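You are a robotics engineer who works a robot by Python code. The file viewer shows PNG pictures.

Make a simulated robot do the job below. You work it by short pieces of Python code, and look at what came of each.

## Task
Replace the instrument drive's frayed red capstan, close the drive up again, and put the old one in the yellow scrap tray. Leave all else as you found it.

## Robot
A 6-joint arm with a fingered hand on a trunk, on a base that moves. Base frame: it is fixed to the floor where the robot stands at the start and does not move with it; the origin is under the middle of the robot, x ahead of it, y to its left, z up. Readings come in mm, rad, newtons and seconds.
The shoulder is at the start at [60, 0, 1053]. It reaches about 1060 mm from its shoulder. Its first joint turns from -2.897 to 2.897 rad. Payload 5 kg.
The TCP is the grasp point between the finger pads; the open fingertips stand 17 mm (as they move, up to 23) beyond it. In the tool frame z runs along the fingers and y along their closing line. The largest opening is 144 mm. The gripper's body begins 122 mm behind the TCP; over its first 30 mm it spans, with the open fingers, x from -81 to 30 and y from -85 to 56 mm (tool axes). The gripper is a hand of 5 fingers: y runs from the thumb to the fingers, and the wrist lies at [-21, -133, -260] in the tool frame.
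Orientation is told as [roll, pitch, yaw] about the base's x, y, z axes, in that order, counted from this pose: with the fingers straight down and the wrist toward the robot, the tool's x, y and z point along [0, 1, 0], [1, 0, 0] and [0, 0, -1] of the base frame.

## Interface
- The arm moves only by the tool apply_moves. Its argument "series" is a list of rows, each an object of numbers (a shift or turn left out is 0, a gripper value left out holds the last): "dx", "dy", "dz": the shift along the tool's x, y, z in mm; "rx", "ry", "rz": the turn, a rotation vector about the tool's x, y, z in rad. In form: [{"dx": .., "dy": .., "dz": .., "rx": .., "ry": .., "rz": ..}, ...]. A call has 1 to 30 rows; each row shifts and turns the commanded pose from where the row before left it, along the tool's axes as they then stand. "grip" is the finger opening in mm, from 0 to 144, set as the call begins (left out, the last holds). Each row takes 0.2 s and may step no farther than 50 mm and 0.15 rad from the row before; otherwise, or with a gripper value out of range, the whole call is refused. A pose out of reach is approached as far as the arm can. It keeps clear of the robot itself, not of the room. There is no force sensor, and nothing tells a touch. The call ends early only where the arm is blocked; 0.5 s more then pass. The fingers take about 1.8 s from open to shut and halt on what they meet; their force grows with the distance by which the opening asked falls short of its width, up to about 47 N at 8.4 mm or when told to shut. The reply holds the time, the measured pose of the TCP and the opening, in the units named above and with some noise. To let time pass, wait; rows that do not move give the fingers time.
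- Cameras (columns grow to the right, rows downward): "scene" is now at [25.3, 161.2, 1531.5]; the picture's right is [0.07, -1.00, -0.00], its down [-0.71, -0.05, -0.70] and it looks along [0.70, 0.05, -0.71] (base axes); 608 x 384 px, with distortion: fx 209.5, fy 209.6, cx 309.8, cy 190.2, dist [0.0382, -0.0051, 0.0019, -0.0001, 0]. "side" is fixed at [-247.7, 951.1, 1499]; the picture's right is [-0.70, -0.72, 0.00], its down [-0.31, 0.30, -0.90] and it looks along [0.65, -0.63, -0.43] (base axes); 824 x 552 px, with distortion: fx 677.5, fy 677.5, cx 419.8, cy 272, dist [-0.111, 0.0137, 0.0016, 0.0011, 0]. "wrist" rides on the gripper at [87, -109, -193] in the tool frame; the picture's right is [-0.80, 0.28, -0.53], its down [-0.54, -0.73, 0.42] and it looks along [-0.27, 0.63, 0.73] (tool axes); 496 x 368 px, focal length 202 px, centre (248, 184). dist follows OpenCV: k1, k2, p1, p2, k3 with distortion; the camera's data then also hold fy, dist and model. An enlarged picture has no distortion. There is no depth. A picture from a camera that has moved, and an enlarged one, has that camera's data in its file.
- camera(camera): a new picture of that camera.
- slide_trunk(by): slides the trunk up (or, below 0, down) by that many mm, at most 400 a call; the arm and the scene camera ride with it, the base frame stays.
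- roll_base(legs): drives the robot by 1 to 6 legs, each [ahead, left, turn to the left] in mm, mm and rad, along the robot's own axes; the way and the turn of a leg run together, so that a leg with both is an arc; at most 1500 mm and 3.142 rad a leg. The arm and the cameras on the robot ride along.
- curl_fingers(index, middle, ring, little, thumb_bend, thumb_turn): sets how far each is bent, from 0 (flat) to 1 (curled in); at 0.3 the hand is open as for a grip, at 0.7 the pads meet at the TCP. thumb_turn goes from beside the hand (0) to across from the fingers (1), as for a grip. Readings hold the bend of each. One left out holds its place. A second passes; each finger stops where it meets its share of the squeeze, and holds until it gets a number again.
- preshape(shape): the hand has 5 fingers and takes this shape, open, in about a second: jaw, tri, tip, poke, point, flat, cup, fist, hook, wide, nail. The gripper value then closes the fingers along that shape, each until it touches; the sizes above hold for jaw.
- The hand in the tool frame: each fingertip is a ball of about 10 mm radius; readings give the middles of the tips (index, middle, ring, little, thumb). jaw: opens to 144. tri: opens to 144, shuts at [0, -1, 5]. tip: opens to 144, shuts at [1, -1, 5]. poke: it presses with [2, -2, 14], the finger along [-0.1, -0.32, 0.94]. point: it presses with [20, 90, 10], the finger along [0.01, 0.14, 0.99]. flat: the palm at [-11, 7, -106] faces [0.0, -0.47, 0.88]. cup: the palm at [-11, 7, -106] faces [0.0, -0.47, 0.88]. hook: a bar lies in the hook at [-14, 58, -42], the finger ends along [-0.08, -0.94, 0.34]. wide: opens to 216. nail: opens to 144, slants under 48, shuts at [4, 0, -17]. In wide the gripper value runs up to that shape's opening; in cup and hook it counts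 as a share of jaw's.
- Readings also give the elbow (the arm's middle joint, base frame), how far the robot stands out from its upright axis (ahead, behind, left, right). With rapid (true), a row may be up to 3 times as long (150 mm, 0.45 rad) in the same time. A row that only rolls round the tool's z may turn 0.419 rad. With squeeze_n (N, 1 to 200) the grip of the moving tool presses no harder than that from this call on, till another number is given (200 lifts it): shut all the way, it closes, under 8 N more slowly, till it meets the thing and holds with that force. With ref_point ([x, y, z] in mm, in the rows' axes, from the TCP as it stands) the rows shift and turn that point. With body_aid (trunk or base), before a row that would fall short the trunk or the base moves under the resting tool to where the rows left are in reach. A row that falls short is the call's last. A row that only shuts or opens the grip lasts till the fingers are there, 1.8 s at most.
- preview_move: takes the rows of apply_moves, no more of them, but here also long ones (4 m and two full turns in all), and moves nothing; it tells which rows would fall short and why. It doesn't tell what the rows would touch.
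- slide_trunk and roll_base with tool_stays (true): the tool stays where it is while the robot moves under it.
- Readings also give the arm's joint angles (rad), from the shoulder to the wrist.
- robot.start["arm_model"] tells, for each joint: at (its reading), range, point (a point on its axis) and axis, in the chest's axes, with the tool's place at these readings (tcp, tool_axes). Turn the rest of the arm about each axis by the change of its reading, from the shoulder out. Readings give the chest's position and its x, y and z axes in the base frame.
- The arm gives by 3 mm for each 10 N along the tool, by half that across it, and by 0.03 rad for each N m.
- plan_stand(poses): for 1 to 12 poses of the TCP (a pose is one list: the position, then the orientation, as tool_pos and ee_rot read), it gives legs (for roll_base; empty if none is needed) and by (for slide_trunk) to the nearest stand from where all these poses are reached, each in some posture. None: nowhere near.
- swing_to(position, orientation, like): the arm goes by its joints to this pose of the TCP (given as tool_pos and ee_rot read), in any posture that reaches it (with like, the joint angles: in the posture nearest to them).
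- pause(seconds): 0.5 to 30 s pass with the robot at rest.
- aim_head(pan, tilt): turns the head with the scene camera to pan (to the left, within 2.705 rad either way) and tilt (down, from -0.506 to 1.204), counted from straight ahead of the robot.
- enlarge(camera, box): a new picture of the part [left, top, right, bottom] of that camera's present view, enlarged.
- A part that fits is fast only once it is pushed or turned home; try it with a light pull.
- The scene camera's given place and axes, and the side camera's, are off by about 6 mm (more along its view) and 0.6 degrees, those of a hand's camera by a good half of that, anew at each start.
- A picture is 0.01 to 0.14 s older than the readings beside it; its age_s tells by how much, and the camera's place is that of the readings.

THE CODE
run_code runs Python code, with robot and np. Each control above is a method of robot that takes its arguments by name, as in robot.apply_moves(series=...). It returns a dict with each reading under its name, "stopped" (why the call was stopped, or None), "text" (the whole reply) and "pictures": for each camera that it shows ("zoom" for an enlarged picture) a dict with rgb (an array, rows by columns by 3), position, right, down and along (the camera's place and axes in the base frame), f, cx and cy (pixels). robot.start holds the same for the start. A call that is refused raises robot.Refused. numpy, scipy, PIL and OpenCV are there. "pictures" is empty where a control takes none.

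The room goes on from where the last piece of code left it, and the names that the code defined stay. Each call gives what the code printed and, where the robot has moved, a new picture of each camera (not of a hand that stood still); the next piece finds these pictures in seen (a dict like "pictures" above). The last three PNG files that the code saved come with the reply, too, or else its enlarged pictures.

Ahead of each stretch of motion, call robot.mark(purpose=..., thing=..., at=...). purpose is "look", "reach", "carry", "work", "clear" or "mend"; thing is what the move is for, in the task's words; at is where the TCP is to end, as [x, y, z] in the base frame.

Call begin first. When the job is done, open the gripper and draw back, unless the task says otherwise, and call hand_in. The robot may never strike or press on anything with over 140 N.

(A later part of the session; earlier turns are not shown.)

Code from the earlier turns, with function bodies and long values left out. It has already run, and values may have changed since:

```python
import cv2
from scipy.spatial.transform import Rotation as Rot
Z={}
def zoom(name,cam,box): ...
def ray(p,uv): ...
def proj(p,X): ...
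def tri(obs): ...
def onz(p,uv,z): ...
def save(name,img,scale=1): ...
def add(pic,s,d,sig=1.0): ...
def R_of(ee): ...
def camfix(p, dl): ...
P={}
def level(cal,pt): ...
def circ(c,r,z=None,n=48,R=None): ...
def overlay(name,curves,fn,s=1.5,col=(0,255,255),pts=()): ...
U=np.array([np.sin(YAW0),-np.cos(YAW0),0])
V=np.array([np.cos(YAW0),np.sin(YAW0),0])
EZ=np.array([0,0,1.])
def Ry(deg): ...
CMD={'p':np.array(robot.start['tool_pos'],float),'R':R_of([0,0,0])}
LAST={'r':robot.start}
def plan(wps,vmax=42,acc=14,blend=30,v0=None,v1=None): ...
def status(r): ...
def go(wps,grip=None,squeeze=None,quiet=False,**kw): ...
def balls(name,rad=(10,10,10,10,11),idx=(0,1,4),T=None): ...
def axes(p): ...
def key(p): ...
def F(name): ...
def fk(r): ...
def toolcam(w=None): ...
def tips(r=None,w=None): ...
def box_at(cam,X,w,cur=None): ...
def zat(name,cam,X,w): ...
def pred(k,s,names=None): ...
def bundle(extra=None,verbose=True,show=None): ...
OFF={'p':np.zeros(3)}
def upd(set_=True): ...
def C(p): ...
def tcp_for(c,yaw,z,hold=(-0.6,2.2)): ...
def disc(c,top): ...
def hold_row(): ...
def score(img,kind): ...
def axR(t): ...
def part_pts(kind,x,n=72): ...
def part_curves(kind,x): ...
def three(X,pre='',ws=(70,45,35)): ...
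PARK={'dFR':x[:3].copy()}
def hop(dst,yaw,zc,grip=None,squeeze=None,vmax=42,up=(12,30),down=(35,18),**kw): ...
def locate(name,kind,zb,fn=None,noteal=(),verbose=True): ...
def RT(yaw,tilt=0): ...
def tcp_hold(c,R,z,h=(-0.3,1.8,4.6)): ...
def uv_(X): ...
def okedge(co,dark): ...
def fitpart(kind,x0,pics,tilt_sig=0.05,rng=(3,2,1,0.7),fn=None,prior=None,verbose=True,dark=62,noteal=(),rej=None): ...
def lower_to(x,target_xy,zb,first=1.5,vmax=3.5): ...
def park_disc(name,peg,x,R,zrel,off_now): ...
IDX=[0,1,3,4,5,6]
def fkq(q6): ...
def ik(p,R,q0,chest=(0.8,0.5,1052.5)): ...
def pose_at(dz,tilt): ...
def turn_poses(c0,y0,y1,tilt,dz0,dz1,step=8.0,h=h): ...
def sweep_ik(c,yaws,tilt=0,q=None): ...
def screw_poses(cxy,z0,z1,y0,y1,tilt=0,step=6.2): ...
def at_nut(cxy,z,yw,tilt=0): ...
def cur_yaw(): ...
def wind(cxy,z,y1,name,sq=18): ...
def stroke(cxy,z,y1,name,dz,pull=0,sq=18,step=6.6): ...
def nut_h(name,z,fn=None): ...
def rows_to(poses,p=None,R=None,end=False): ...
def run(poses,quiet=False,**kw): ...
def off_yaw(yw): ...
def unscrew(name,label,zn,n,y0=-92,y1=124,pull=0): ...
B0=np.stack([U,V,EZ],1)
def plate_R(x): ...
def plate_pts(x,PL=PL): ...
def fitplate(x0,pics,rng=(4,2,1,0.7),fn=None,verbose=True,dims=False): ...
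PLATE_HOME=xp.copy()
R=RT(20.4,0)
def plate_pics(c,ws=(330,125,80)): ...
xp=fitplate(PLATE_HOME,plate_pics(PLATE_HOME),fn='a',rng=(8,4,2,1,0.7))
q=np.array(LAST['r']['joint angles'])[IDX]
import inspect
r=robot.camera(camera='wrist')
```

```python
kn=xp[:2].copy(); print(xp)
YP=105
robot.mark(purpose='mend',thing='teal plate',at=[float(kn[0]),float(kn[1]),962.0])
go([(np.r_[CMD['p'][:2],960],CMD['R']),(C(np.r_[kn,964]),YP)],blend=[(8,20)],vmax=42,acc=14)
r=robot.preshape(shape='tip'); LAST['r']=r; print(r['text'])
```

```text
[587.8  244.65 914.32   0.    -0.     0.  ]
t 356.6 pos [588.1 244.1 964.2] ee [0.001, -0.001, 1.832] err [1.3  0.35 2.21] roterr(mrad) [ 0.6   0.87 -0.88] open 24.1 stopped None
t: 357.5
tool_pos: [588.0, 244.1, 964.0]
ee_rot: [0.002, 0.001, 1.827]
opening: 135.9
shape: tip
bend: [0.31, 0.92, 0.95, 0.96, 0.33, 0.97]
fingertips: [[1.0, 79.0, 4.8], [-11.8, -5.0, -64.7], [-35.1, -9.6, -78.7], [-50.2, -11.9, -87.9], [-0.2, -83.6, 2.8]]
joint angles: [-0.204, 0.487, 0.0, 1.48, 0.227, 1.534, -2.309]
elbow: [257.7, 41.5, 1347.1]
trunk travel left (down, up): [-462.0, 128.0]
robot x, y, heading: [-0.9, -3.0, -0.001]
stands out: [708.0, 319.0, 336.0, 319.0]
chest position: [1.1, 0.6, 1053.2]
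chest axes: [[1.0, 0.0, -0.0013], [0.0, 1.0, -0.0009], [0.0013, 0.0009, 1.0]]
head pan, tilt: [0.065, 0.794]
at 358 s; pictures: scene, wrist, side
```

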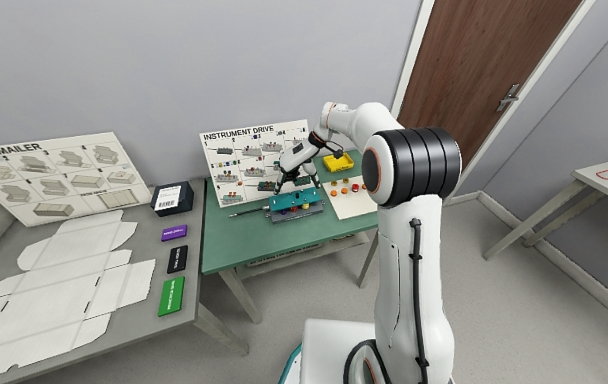

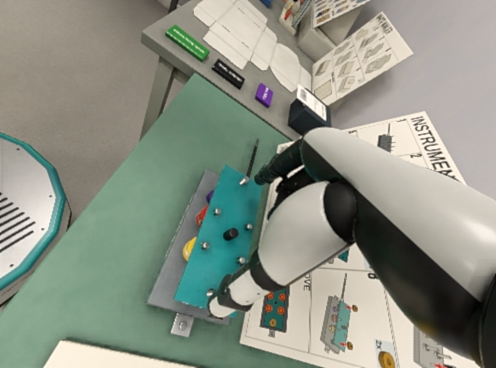

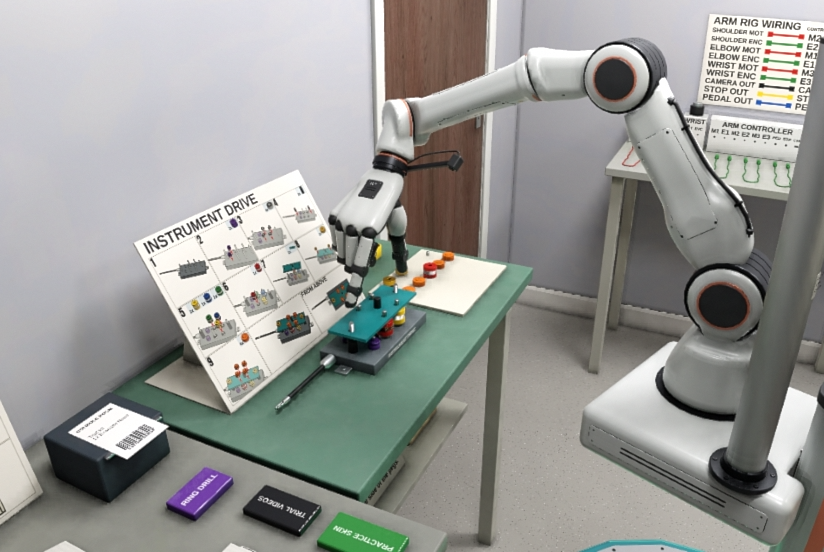

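```python
robot.mark(purpose='reach',thing='teal plate',at=[float(kn[0]),float(kn[1]),932.0])
OFF['p']=np.array([1.2,0.7,2.0])
go([(C(np.r_[kn,952]),YP)],grip=26,vmax=2.0,acc=1,v0=0.6,v1=2)
r=LAST['r']; print(r['fingertips'],r['bend'],r['opening'])
upd(False)
pics=plate_pics(xp); xp2=fitplate(xp,pics,fn='pl')
T=tips(); print(T)
three(np.r_[kn,935],ws=(80,50,45))
for k in 'wsc': overlay(k,balls(k,idx=(0,4),T=T),'t'+k,s=1)
save('t',np.hstack([cv2.resize(Z[k]['rgb'],None,fx=500/Z[k]['rgb'].shape[0],fy=500/Z[k]['rgb'].shape[0])[:500] for k in 'wsc']))
```

```text
t 361.5 pos [589.  245.2 949.8] ee [0.003, 0.001, 1.83] err [ 2.35  1.29 -0.19] roterr(mrad) [-1.84  2.29 -2.88] open 26.0 stopped None
[[0.8, 21.3, 5.6], [-12.4, -5.3, -66.6], [-35.1, -9.6, -78.7], [-51.9, -12.1, -88.2], [0.4, -24.2, 3.7]] [0.63, 0.93, 0.95, 0.96, 0.63, 1.0] 26.0
true [587.95 245.65 951.93] true-cmd [1.31 1.73 1.94] rot [ 1.8   1.65 -4.33]
plate [587.82 244.63 914.38] rot about u,v,z deg [ 0.08  0.05 -0.04] n {'pw': [22, 16, 48, 13], 'ps': [28, 6, 32, 12], 'pc': [30, 18, 18, 17]} medres 0.08
[[ 581.74  266.05  946.38]
 [ 601.43  243.55 1018.5 ]
 [ 624.5   245.16 1030.56]
 [ 641.4   247.01 1040.03]
 [ 593.73  222.15  948.18]]
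at 362 s; pictures: scene, wrist, side, tw.png, ts.png, tc.png
```

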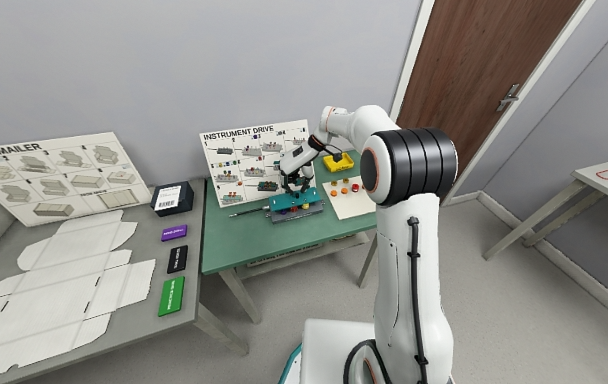

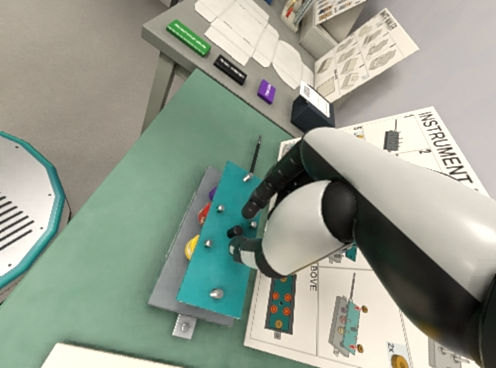

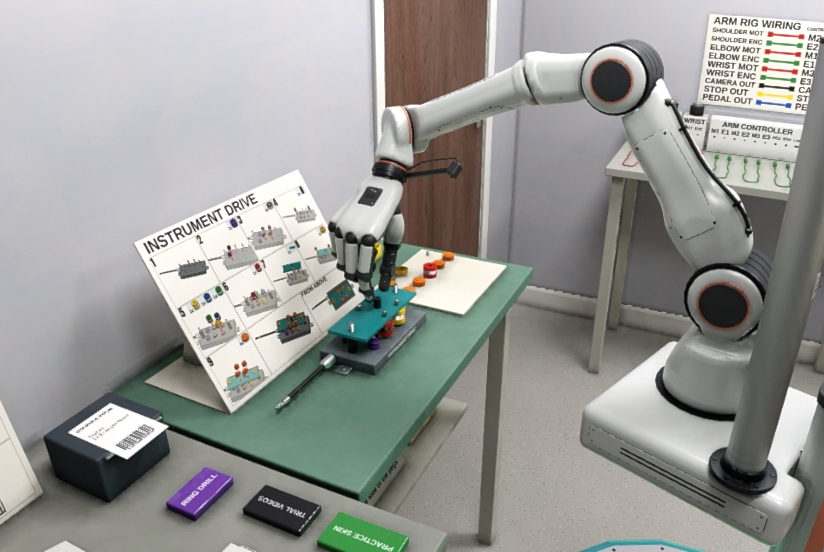

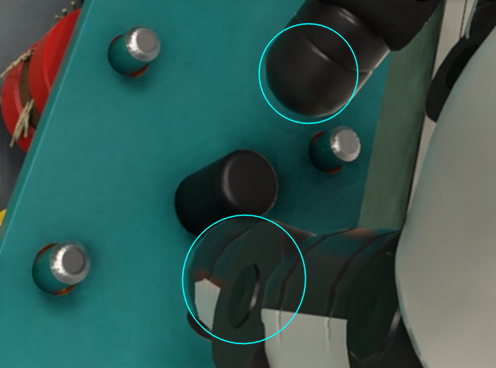

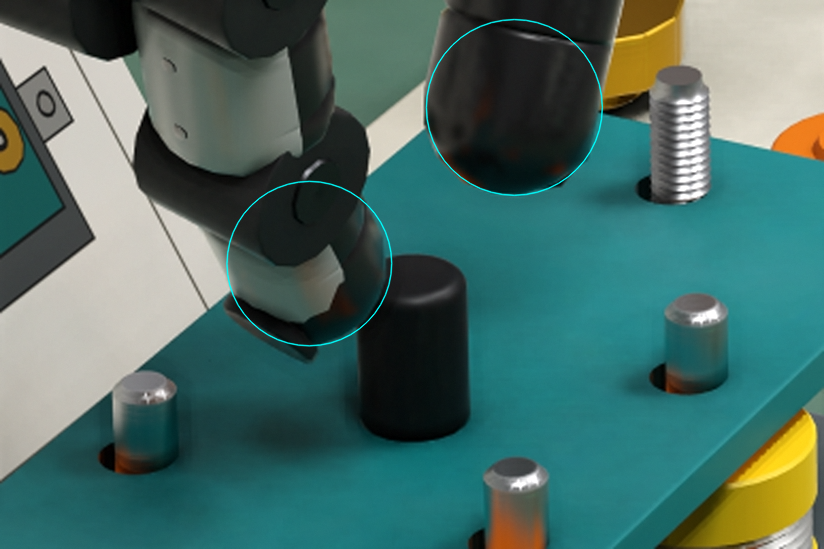

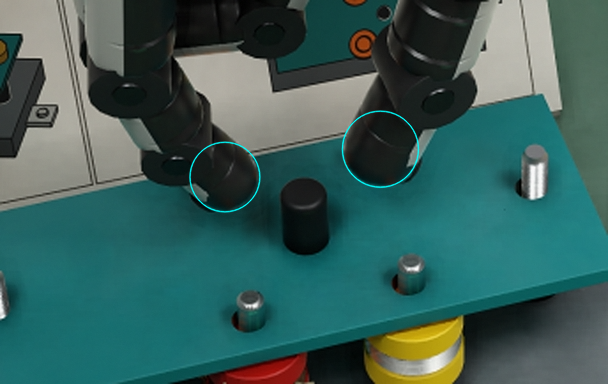

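```python
go([(CMD['p']+np.array([0.15,0,-19.0]),CMD['R'])],vmax=8,acc=4,v0=4,v1=2)
r=run(hold_row(),grip=0,squeeze_n=16)
print(r['fingertips'],r['bend'],r['opening'])
upd(False)
pics=plate_pics(xp); xp2=fitplate(xp,pics)
T=tips(); print(T)
three(np.r_[kn,930],ws=(80,50,45))
for k in 'wsc': overlay(k,balls(k,idx=(0,4),T=T),'t'+k,s=1)
```

```text
t 362.6 pos [588.2 245.9 932.8] ee [0.002, -0.001, 1.829] err [1.37 1.93 1.81] roterr(mrad) [ 0.35  1.84 -3.88] open 26.0 stopped None
t 364.1 pos [588.1 245.7 932.7] ee [0.002, -0.002, 1.829] err [1.27 1.73 1.71] roterr(mrad) [ 1.31  2.1  -3.88] open 9.9 stopped None
[[1.0, 12.7, 6.7], [-11.6, -5.5, -74.9], [-35.1, -9.3, -85.2], [-50.7, -9.7, -94.8], [0.7, -16.1, 4.1]] [0.67, 0.97, 0.98, 1.0, 0.67, 1.0] 9.9
true [587.26 244.34 933.08] true-cmd [0.43 0.37 2.08] rot [-0.51  2.73 -3.66]
plate [587.83 244.54 914.34] rot about u,v,z deg [ 0.09  0.04 -0.  ] n {'pw': [22, 18, 48, 12], 'ps': [29, 6, 30, 11], 'pc': [32, 18, 18, 17]} medres 0.09
[[ 583.03  256.36  926.38]
 [ 600.11  242.01 1007.94]
 [ 623.83  244.35 1018.16]
 [ 639.05  247.95 1027.72]
 [ 590.69  228.59  928.97]]
at 364 s; pictures: scene, wrist, side, tw.png, ts.png, tc.png
```

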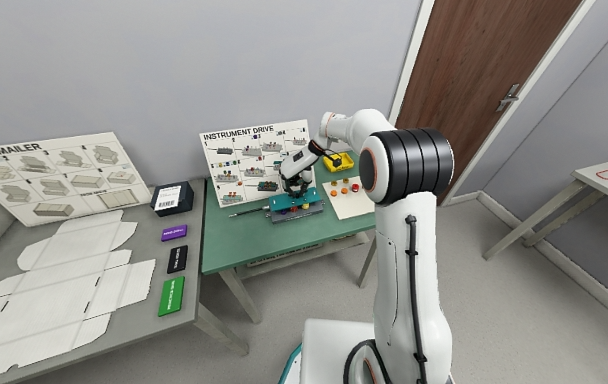

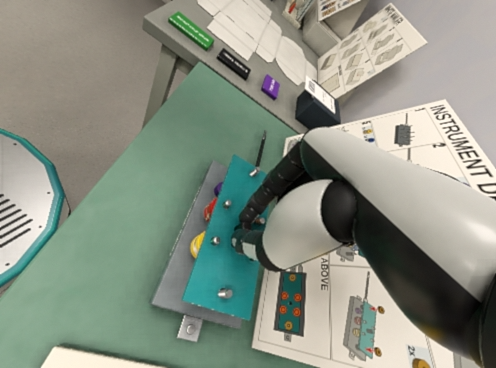

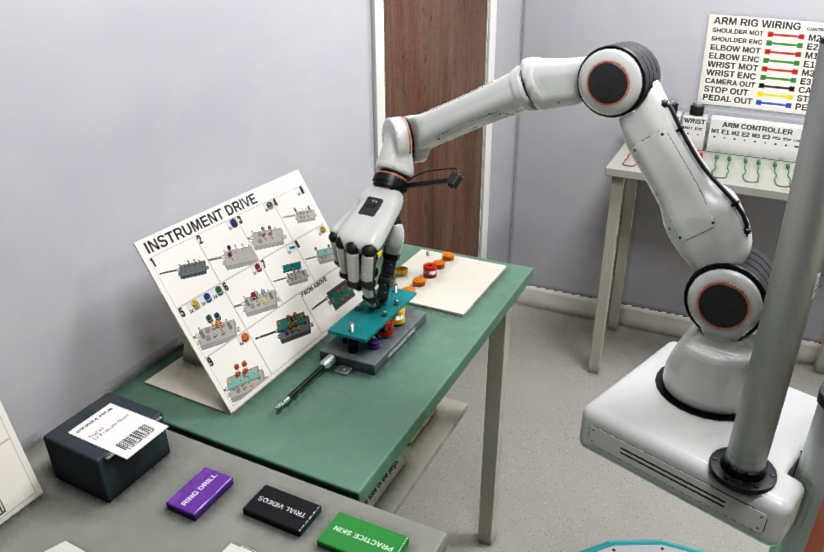

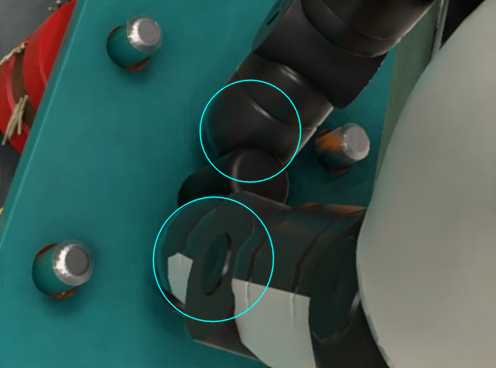

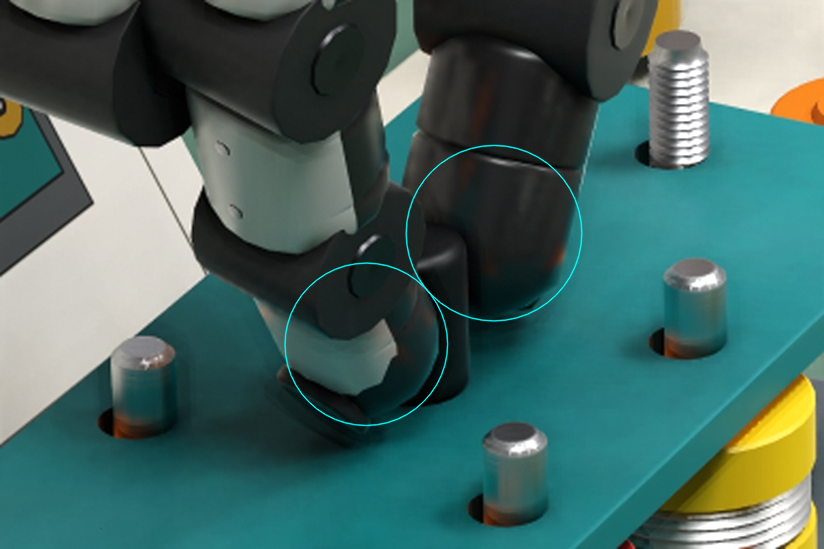

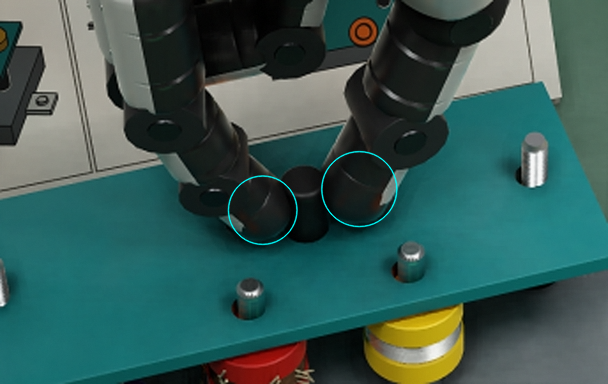

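```python
GRIPPLATE=dict(cmd=CMD['p'].copy(),x=xp2.copy())
robot.mark(purpose='carry',thing='teal plate',at=[612.0,-25.0,882.0])
r=go([(CMD['p']+EZ*8,CMD['R'])],vmax=3,acc=1.5,v0=1.5,v1=2)
print(r['fingertips'],r['bend'],r['opening'])
upd(False)
x0=xp2.copy(); x0[2]+=7
pics=plate_pics(x0); x1=fitplate(x0,pics,rng=(6,4,2,1),fn='pl')
```

```text
t 365.4 pos [587.4 245.1 939.8] ee [0.002, -0.001, 1.829] err [0.57 1.13 0.81] roterr(mrad) [ 0.35  1.84 -3.88] open 10.0 stopped None
[[0.8, 13.0, 5.2], [-12.0, -3.8, -82.7], [-35.7, -7.1, -93.8], [-51.9, -7.7, -99.9], [0.7, -16.1, 4.1]] [0.68, 1.0, 1.0, 1.0, 0.67, 1.0] 10.0
true [587.52 243.68 940.44] true-cmd [ 0.68 -0.29  1.45] rot [-0.62  1.3  -4.28]
plate [588.2  243.51 921.72] rot about u,v,z deg [-0.5  -1.06 -0.03] n {'pw': [21, 18, 48, 12], 'ps': [31, 7, 32, 12], 'pc': [32, 18, 9, 17]} medres 0.12
at 365 s; pictures: scene, wrist, side, pl.png
```

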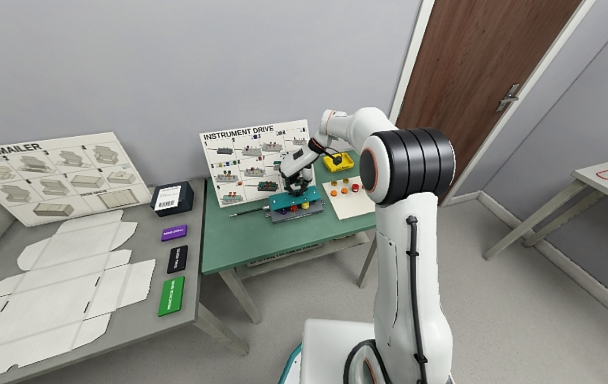

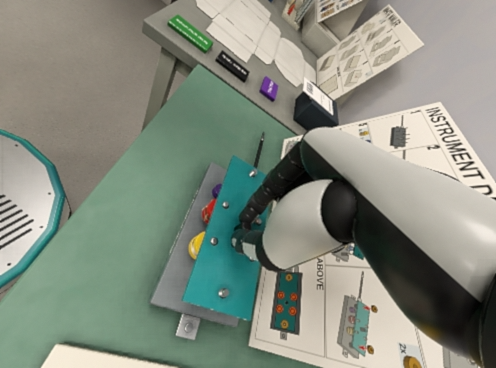

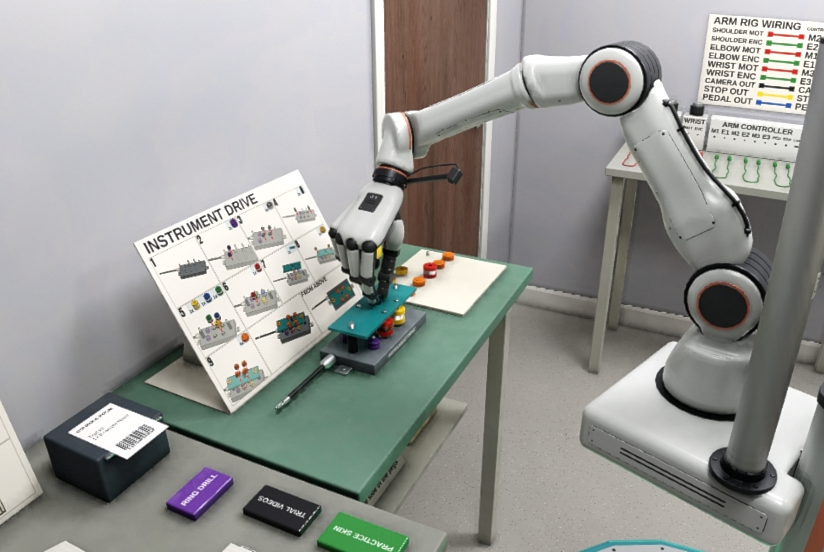

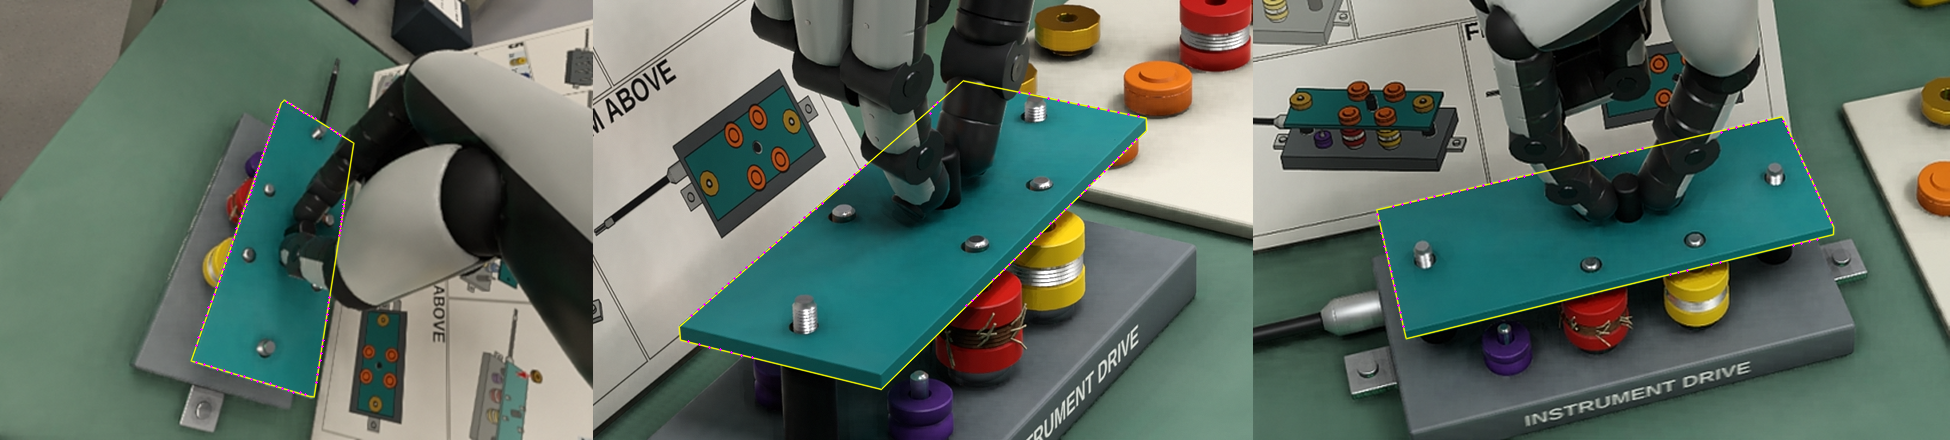

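```python
print({k:np.round(v,1) for k,v in P.items()})
PK=np.array([612.,-25.])
for k in ['dFR','dNR','dNL','dFL']: d=np.array(PARK[k][:2])-PK; print(k,d@U[:2],d@V[:2])
for k in P:
    if 'mat' in k or k.startswith('m'): d=np.array(P[k][:2])-PK; print(k,d@U[:2],d@V[:2])
dxy=PK-x1[:2]
dst=np.r_[CMD['p'][:2]+dxy, CMD['p'][2]+(863.3+9-x1[2])]
poses=plan([(CMD['p']+EZ*40,CMD['R']),(np.r_[dst[:2],CMD['p'][2]+40],CMD['R']),(dst,CMD['R'])],blend=[(16,30),(45,45)],vmax=30,acc=5,v0=4,v1=3)
for p,R in poses: print(p-CMD['p']+x1[:3])
print(robot.preview_move(series=rows_to(poses))['text'])
```

```text
{'boltL': array([543. , 364.1, 859. ]), 'boltR': array([624. , 144.7, 859. ]), 'bsNL': array([496.9, 332.8, 871.7]), 'bsNR': array([569.7, 137.7, 871.8]), 'cap': array([699.8,  -1.1, 884.6]), 'dFL': array([603.4, 274.8, 930.1]), 'dFR': array([620.2, 229.8, 930.1]), 'dNL': array([554.9, 256.7, 930.2]), 'dNR': array([571.8, 211.8, 930.3]), 'knob': array([588. , 243.2, 934.3]), 'matFL': array([732.9, 146.1, 857.9]), 'matFR': array([819.2, -93.6, 857.9]), 'matNL': array([531. ,  73.8, 857.9]), 'matNR': array([ 617.4, -166.1,  857.9]), 'nutL': array([554.9, 331.6, 931.2]), 'nutR': array([612.1, 177.7, 931.1]), 'p1': array([665.8,  93.5, 868.6]), 'p2': array([682.7,  46.4, 868.6]), 'p4': array([716.5, -47.7, 868.6]), 'p5': array([733.3, -94.7, 868.6]), 'p6': array([782.2, -77.2, 868.6]), 'plFL': array([584.8, 359.2, 914.3]), 'plFR': array([653.1, 176.1, 914.3]), 'plNL': array([514.1, 332.6, 914.2]), 'plNR': array([582.6, 149.7, 914.2]), 'i1': array([ 582.5,   85.7, 1035.7]), 'm1': array([ 594.7,   64.5, 1036.9]), 't1': array([ 532.5,   40.9, 1037.2]), 'i2': array([633.5, 259.4, 953.7]), 'm2': array([651.8, 243.1, 955. ]), 't2': array([600.2, 201.2, 955.7])}
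dFR -92.32787077682988 92.30167477429946
dNR -41.66993097598856 92.49040368809158
dNL 58.75306691934434 91.41163547137738
dFL 108.73425222939694 89.03514048352413
matFL -118.08262107810677 173.10123201632848
matFR 136.66529890551993 170.13134142692212
matNL -120.85580432020268 -41.39195096024368
matNR 134.06974890899858 -44.22601969446893
m1 -89.8624817374326 15.093305880842879
m2 -237.27846644124196 130.999648153885
[588.2  243.51 925.44]
[588.2  243.51 933.81]
[588.2  243.46 946.84]
[589.17 232.52 959.23]
[591.12 210.53 961.72]
[593.51 183.65 961.72]
[595.97 155.85 961.72]
[598.43 128.04 961.72]
[600.9  100.24 961.72]
[603.36  72.44 961.72]
[605.83  44.63 961.72]
[608.29  16.83 961.64]
[610.63  -9.51 954.04]
[611.85 -23.26 932.64]
[612.   -25.   911.38]
[612.   -25.   894.63]
[612.   -25.   882.53]
[612.   -25.   875.09]
[612.  -25.  872.3]
every row is in reach
fingertips at the last pose, as now bent (base frame): [[607.0, -11.0, 887.0], [624.0, -24.0, 975.0], [648.0, -21.0, 985.0], [664.0, -17.0, 992.0], [616.0, -39.0, 888.0]]
at 365 s; pictures: scene, wrist, side
```

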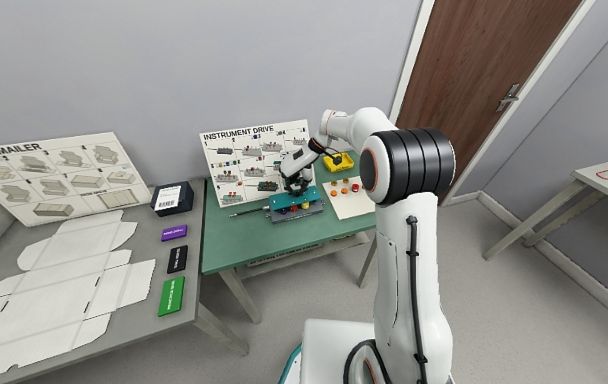

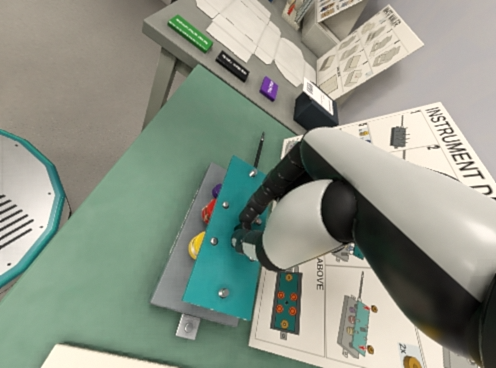

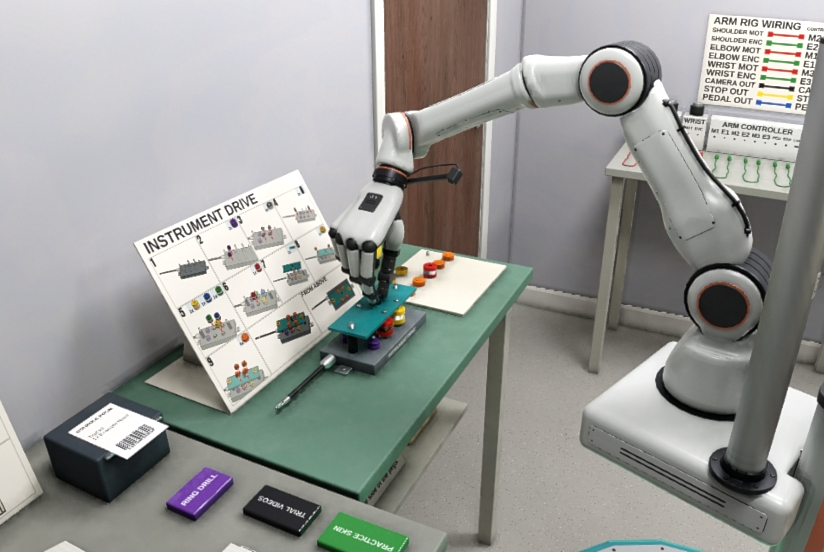

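```python
PK=np.array([617.,-23.]); dxy=PK-x1[:2]
dst=np.r_[CMD['p'][:2]+dxy, CMD['p'][2]+(863.3+10-x1[2])]
poses=plan([(CMD['p']+EZ*44,CMD['R']),(np.r_[dst[:2],CMD['p'][2]+44],CMD['R']),(dst,CMD['R'])],blend=[(15,30),(45,45)],vmax=30,acc=4.5,v0=4,v1=3)
robot.mark(purpose='carry',thing='teal plate',at=[617.0,-23.0,882.0])
r=run(poses)
print(r['fingertips'],r['bend'],r['opening'],r['joint angles'])
upd(False)
x0=x1.copy(); x0[:3]=np.r_[PK,874]
pics=plate_pics(x0); x2=fitplate(x0,pics,rng=(10,6,4,2,1),fn='pl')
```

```text
t 370.3 pos [616.6 -20.8 892.6] ee [0.002, -0.002, 1.829] err [0.94 1.76 2.05] roterr(mrad) [ 1.31  2.1  -3.88] open 0.1 stopped None
[[1.8, 7.5, 6.1], [-12.3, -3.2, -82.4], [-35.7, -7.1, -93.8], [-51.9, -7.7, -99.9], [0.3, -7.7, 4.3]] [0.7, 1.0, 1.0, 1.0, 0.7, 1.0] 0.1 [0.232, 0.653, 0.0, 1.401, 0.026, 1.747, -2.775]
true [617.86 -22.44 892.94] true-cmd [2.2  0.12 2.39] rot [ 0.68  0.74 -3.78]
Traceback (most recent call last):
  File "code83", line 9, in <module>
    pics=plate_pics(x0); x2=fitplate(x0,pics,rng=(10,6,4,2,1),fn='pl')
                            ~~~~~~~~^^^^^^^^^^^^^^^^^^^^^^^^^^^^^^^^^^
  File "code71", line 47, in fitplate
    so=least_squares(res,np.r_[x,np.zeros(11)],x_scale=[1,1,1,.01,.01,.01,1,1,1,.003,.003,.003,1,1,1,1,1]); x=so.x[:6]
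  File "code71", line 45, in res
    e=np.concatenate(out); e=np.sign(e)*1.5*np.sqrt(np.log1p((e/1.5)**2))
ValueError: need at least one array to concatenate
at 370 s; pictures: scene, wrist, side, 941_zoom.png, 943_zoom.png, 945_zoom.png
```

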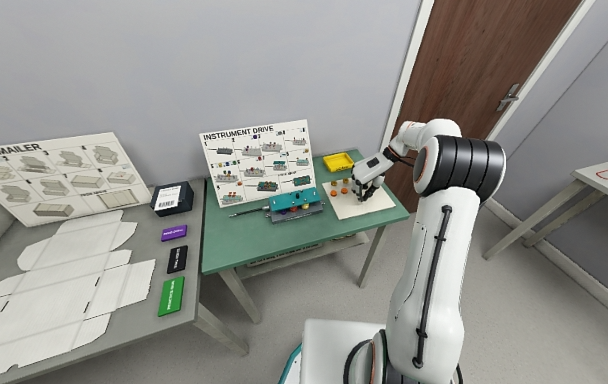

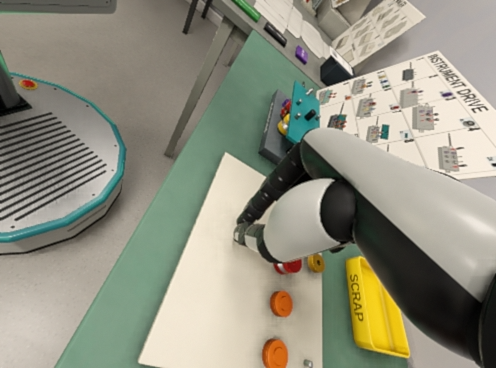

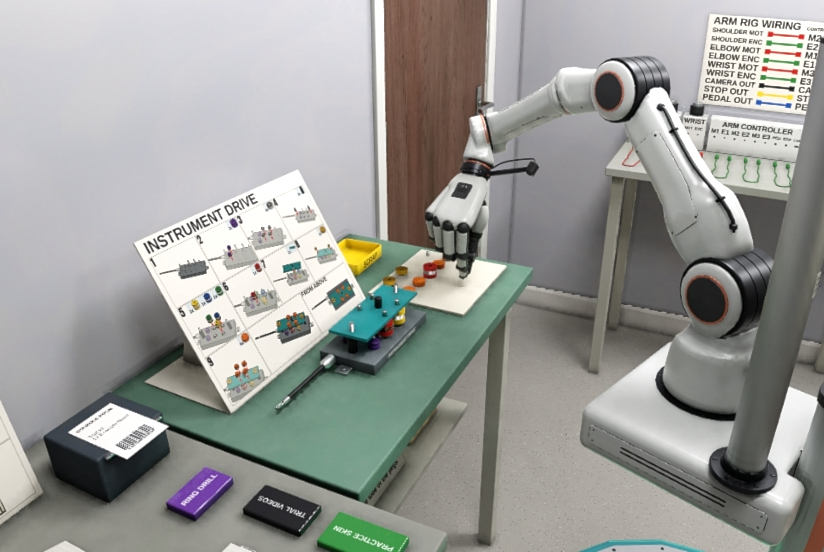

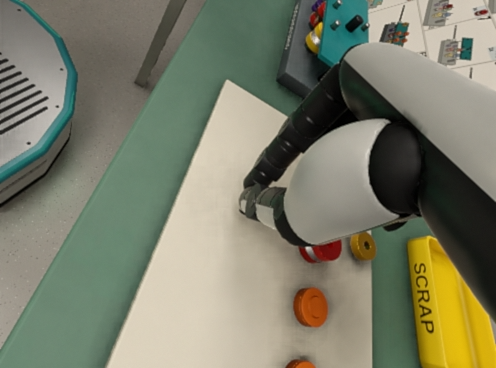

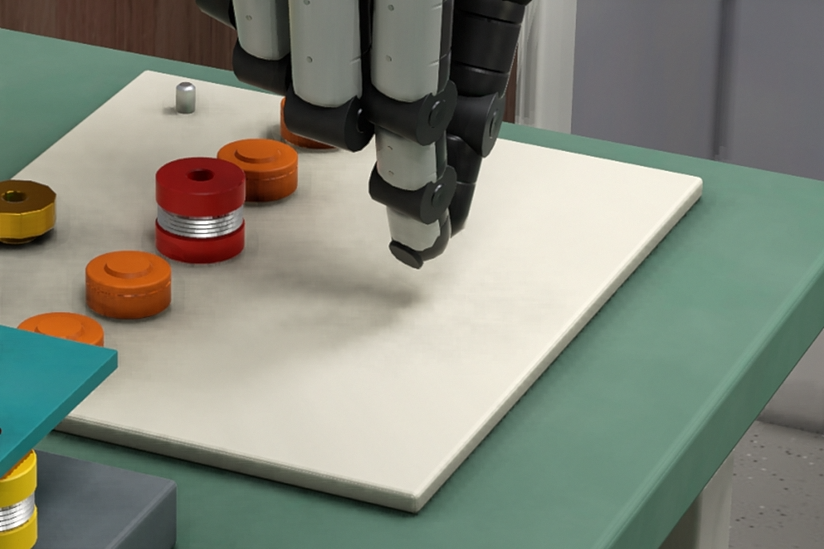

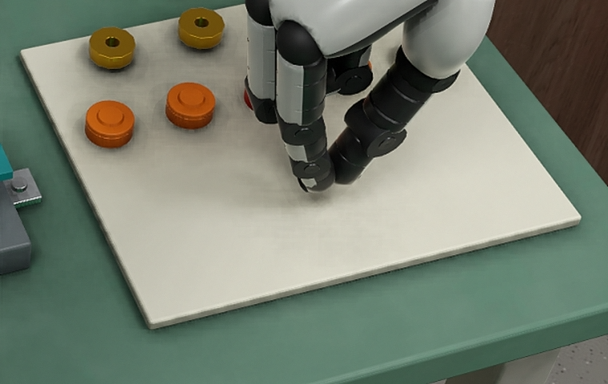

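```python
pics=plate_pics(xp)
x3=fitplate(xp,['ps','pc'],rng=(8,6,4,2,1),fn='pl')
zat('a','side',np.r_[xp[:2],905]-U*12,125); zat('b','scene',np.r_[xp[:2],905]-U*12,125)
save('a',Z['a']['rgb'],1.6); save('b',Z['b']['rgb'],2)
```

```text
plate [587.37 242.77 914.42] rot about u,v,z deg [ 0.07  0.05 -0.14] n {'ps': [41, 16, 31, 7], 'pc': [44, 18, 18, 18]} medres 0.1
at 370 s; pictures: pl.png, a.png, b.png
```

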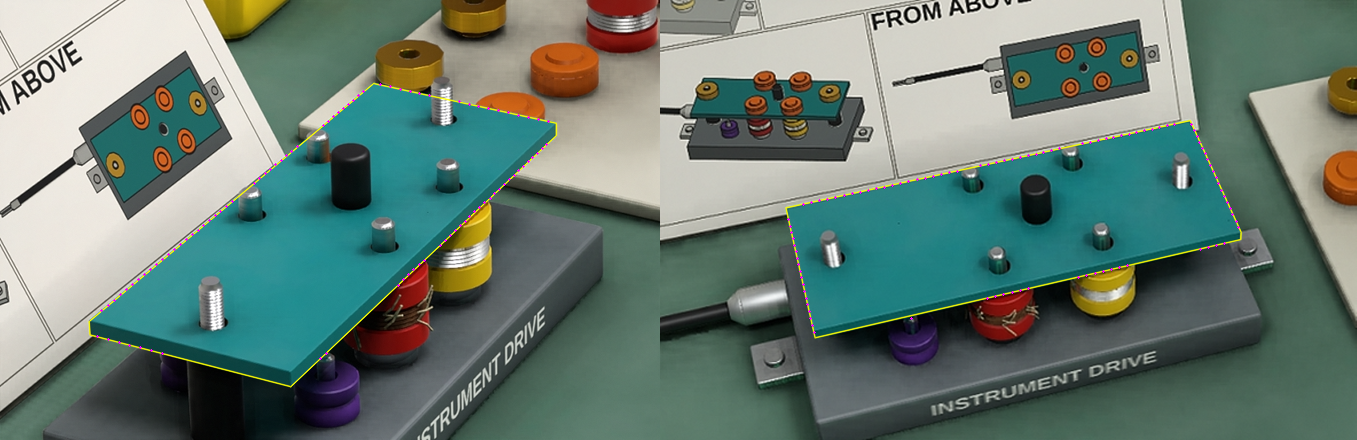

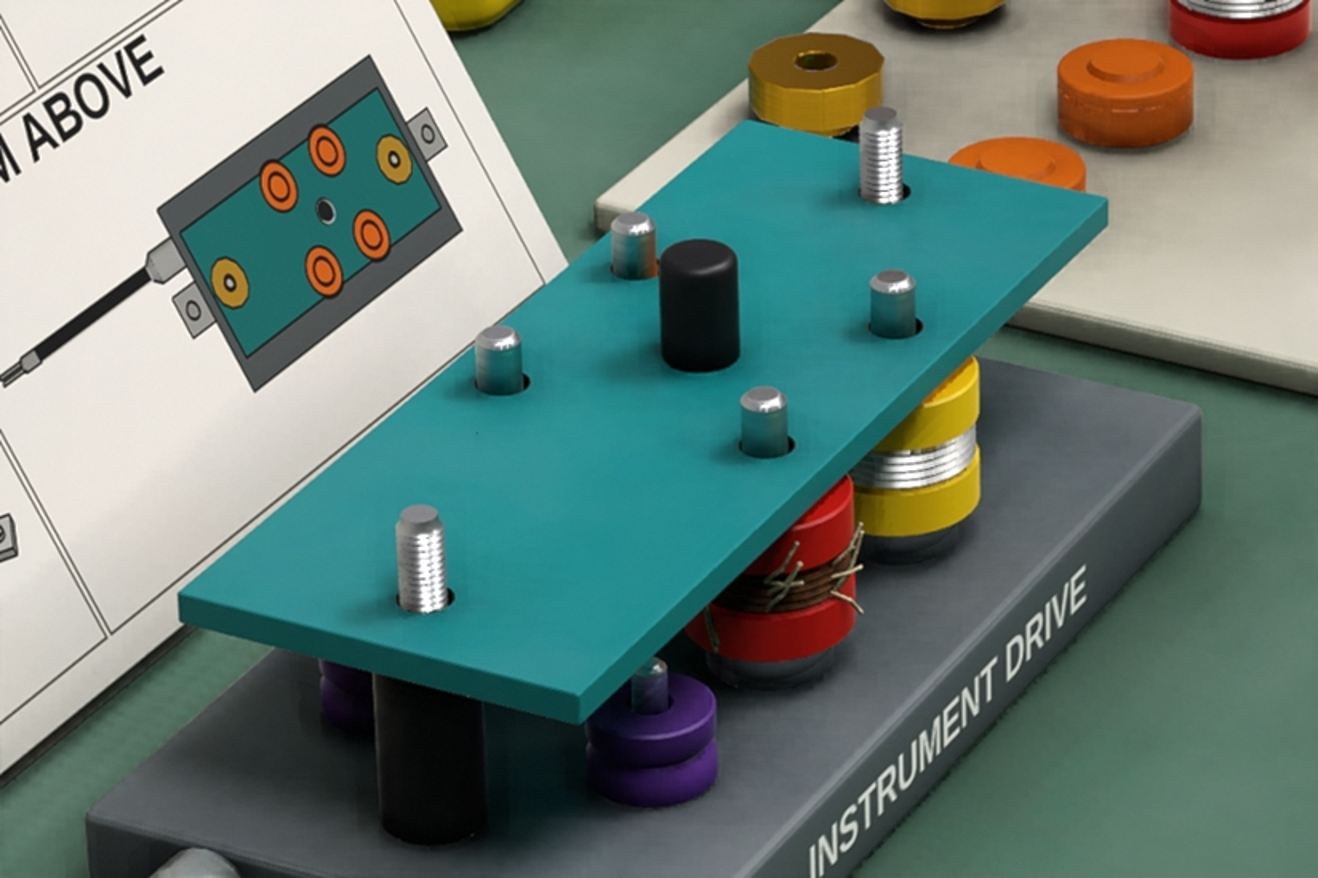

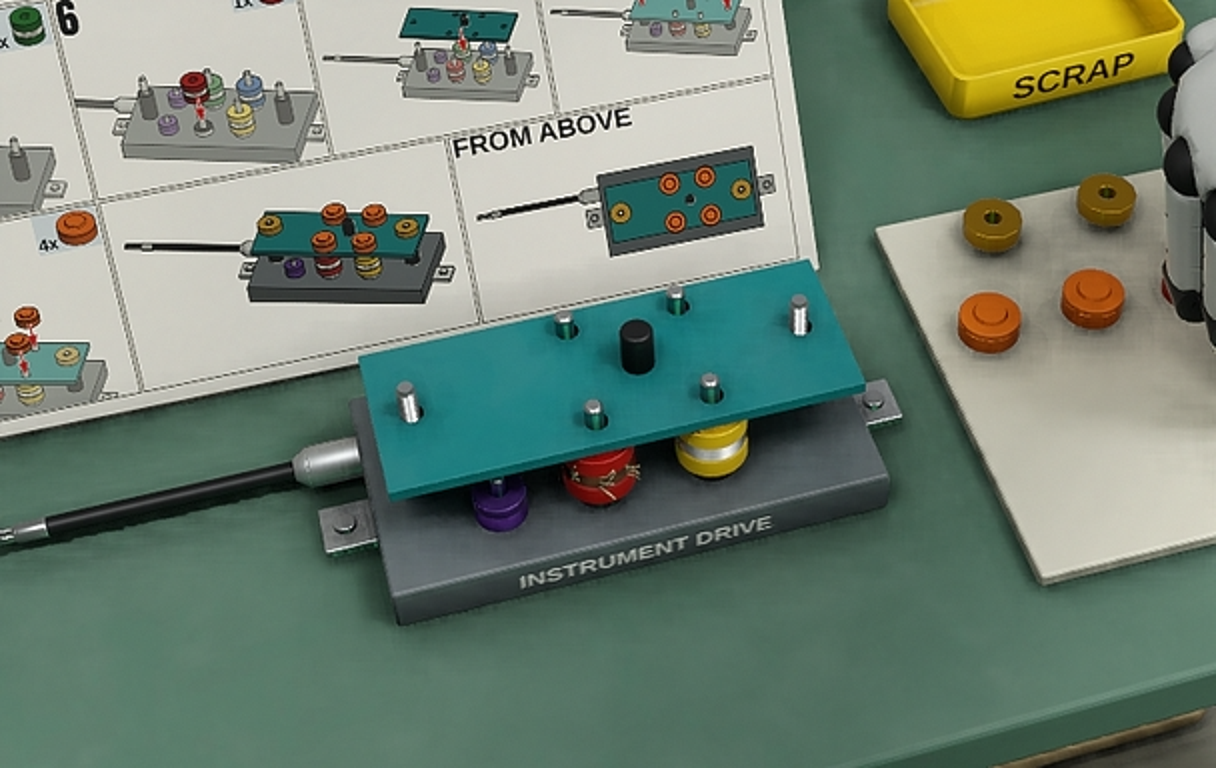

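```python
xp=x3.copy(); kn=xp[:2].copy()
RP=RT(108,-6); hp=(0.85,-1.3,5.3)
OFF['p']=np.array([0.9,0.8,2.0])
tg=tcp_hold(kn,RP,927.8,h=hp); print(tg)
robot.mark(purpose='mend',thing='teal plate',at=[float(a) for a in tg])
# reach check for the parking pose with this lean
print(robot.preview_move(series=rows_to([(CMD['p'],RP)]))['text'])
r=hop(C(tg+EZ*15),RP,968,grip=26,up=(30,40),down=(45,18))
print(r['fingertips'],r['bend'],r['opening'],r['joint angles'])
upd(False)
T=tips(); print(T[[0,4]], T[[0,4]].mean(0))
three(np.r_[kn,935],ws=(80,50,45))
for k in 'wsc': overlay(k,balls(k,idx=(0,4),T=T),'t'+k,s=1)
```

```text
[587.95 243.73 933.21]
every row is in reach
fingertips at the last pose, as now bent (base frame): [[612.0, -15.0, 887.0], [631.0, -29.0, 975.0], [656.0, -26.0, 984.0], [672.0, -23.0, 991.0], [619.0, -28.0, 888.0]]
t 373.6 pos [588.4 243.8 947.3] ee [0.003, -0.102, 1.882] err [1.34 0.86 1.12] roterr(mrad) [-3.16  2.55 -2.56] open 23.9 stopped None
[[1.0, 22.3, 6.9], [-13.2, -4.4, -67.2], [-36.6, -10.0, -77.8], [-51.2, -12.0, -88.0], [-0.3, -25.2, 3.9]] [0.62, 0.93, 0.95, 0.96, 0.63, 1.0] 23.9 [-0.162, 0.546, 0.0, 1.468, 0.283, 1.609, -2.463]
true [587.62 241.76 946.95] true-cmd [ 0.56 -1.18  0.77] rot [-2.29  3.03 -3.01]
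[[579.65 263.24 942.38]
 [595.44 218.36 940.48]] [587.54 240.8  941.43]
at 374 s; pictures: scene, wrist, side, tw.png, ts.png, tc.png
```

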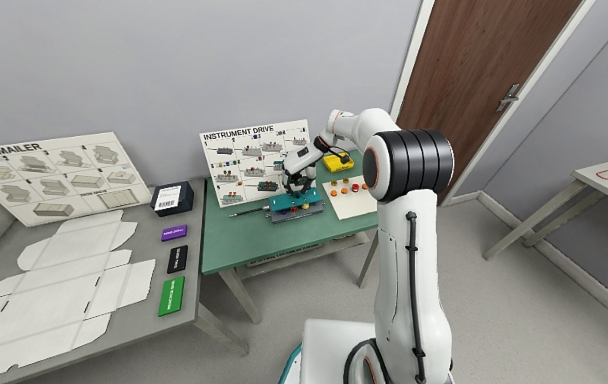

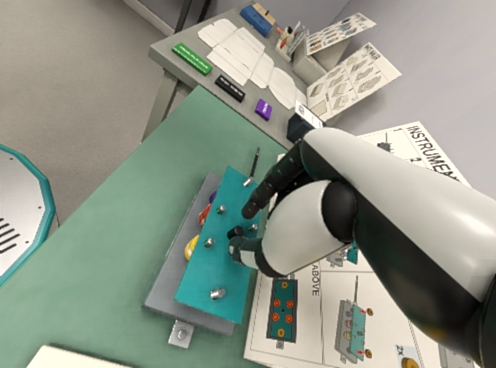

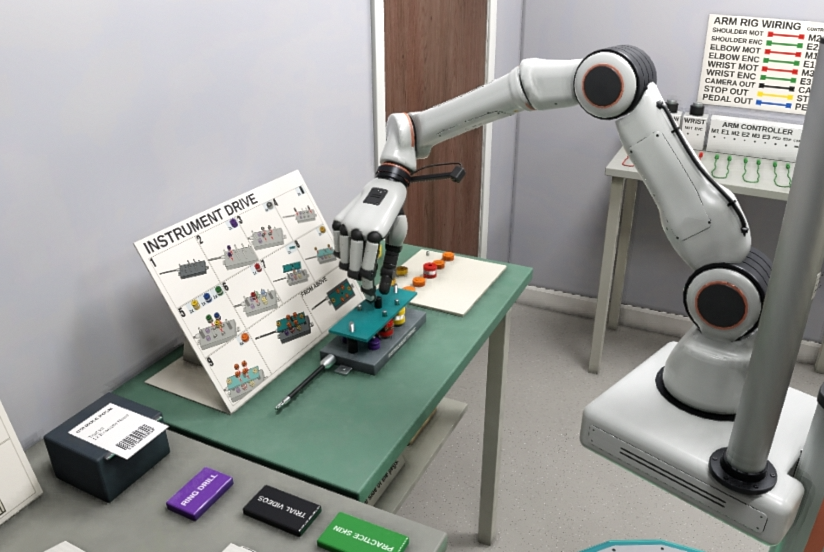

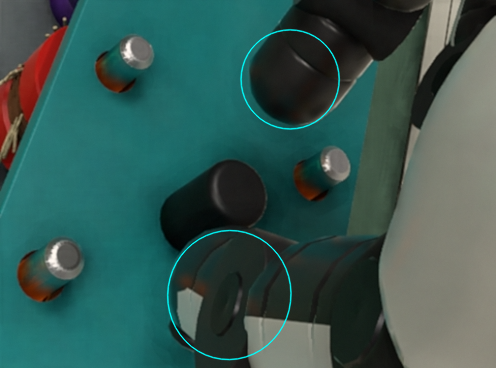

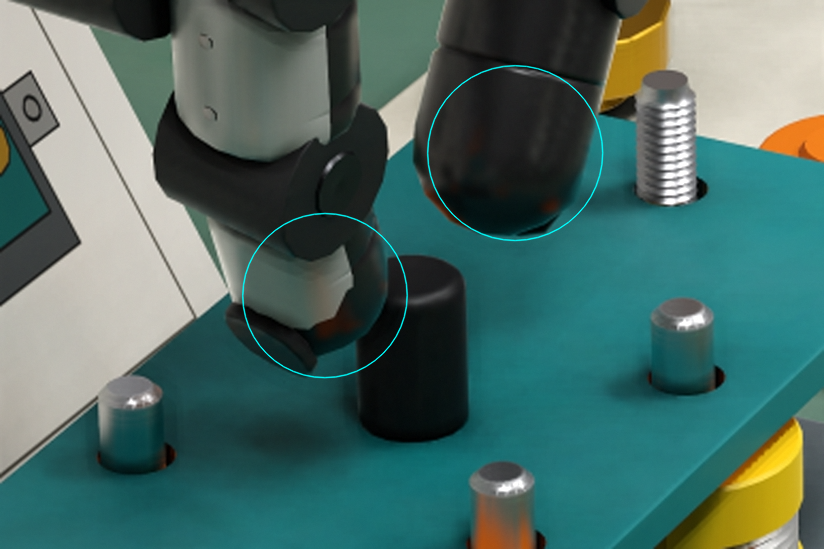

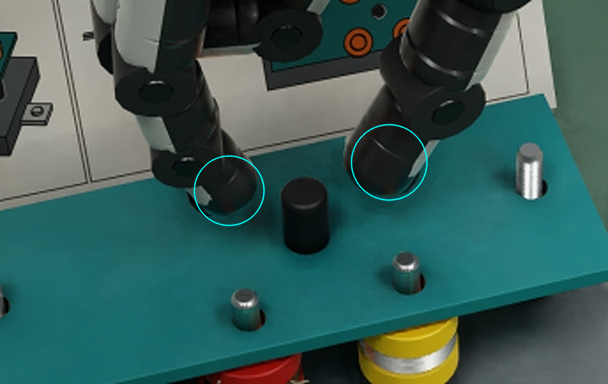

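```python
def plate_in_hand(x0,fn=None,rng=(4,2,1)):
    pics=plate_pics(x0)
    xt=fitplate(x0,['ps','pc'],rng=rng,fn=fn)
    xw=fitplate(xt,['pw'],rng=(4,2,1),verbose=False)
    p,R=toolcam(Z['pw'])
    loc=R.T@(xw[:3]-p); Rr=R.T@Rot.from_rotvec(xw[3:]).as_matrix()
    t=xt[:3]-R@loc
    print('plate in tool',loc,'true tcp',t,'minus cmd',t-CMD['p'],'wrist-only rot',np.degrees(B0.T@xw[3:]))
    return xt,t,loc
for i in range(3): xt,t,loc=plate_in_hand(xp)
print(t+CMD['R']@np.array(hp))
```

```text
plate [587.6  242.69 914.29] rot about u,v,z deg [ 0.04  0.06 -0.15] n {'ps': [30, 6, 31, 12], 'pc': [29, 18, 18, 17]} medres 0.08
plate in tool [ 0.21 -2.93 34.17] true tcp [588.08 242.21 948.57] minus cmd [ 1.02 -0.72  2.39] wrist-only rot [-0.43 -0.27 -0.27]
plate [587.6  242.7  914.28] rot about u,v,z deg [ 0.04  0.07 -0.15] n {'ps': [30, 6, 31, 12], 'pc': [29, 18, 18, 17]} medres 0.09
plate in tool [ 0.17 -2.92 34.24] true tcp [588.05 242.2  948.64] minus cmd [ 0.99 -0.74  2.46] wrist-only rot [-0.36 -0.24 -0.27]
plate [587.59 242.69 914.29] rot about u,v,z deg [ 0.03  0.07 -0.15] n {'ps': [30, 6, 31, 12], 'pc': [29, 18, 18, 17]} medres 0.09
plate in tool [ 0.22 -2.92 34.17] true tcp [588.08 242.22 948.58] minus cmd [ 1.02 -0.72  2.4 ] wrist-only rot [-0.41 -0.28 -0.29]
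[587.51 241.25 943.17]
at 374 s; pictures: 981_zoom.png, 983_zoom.png, 985_zoom.png
```

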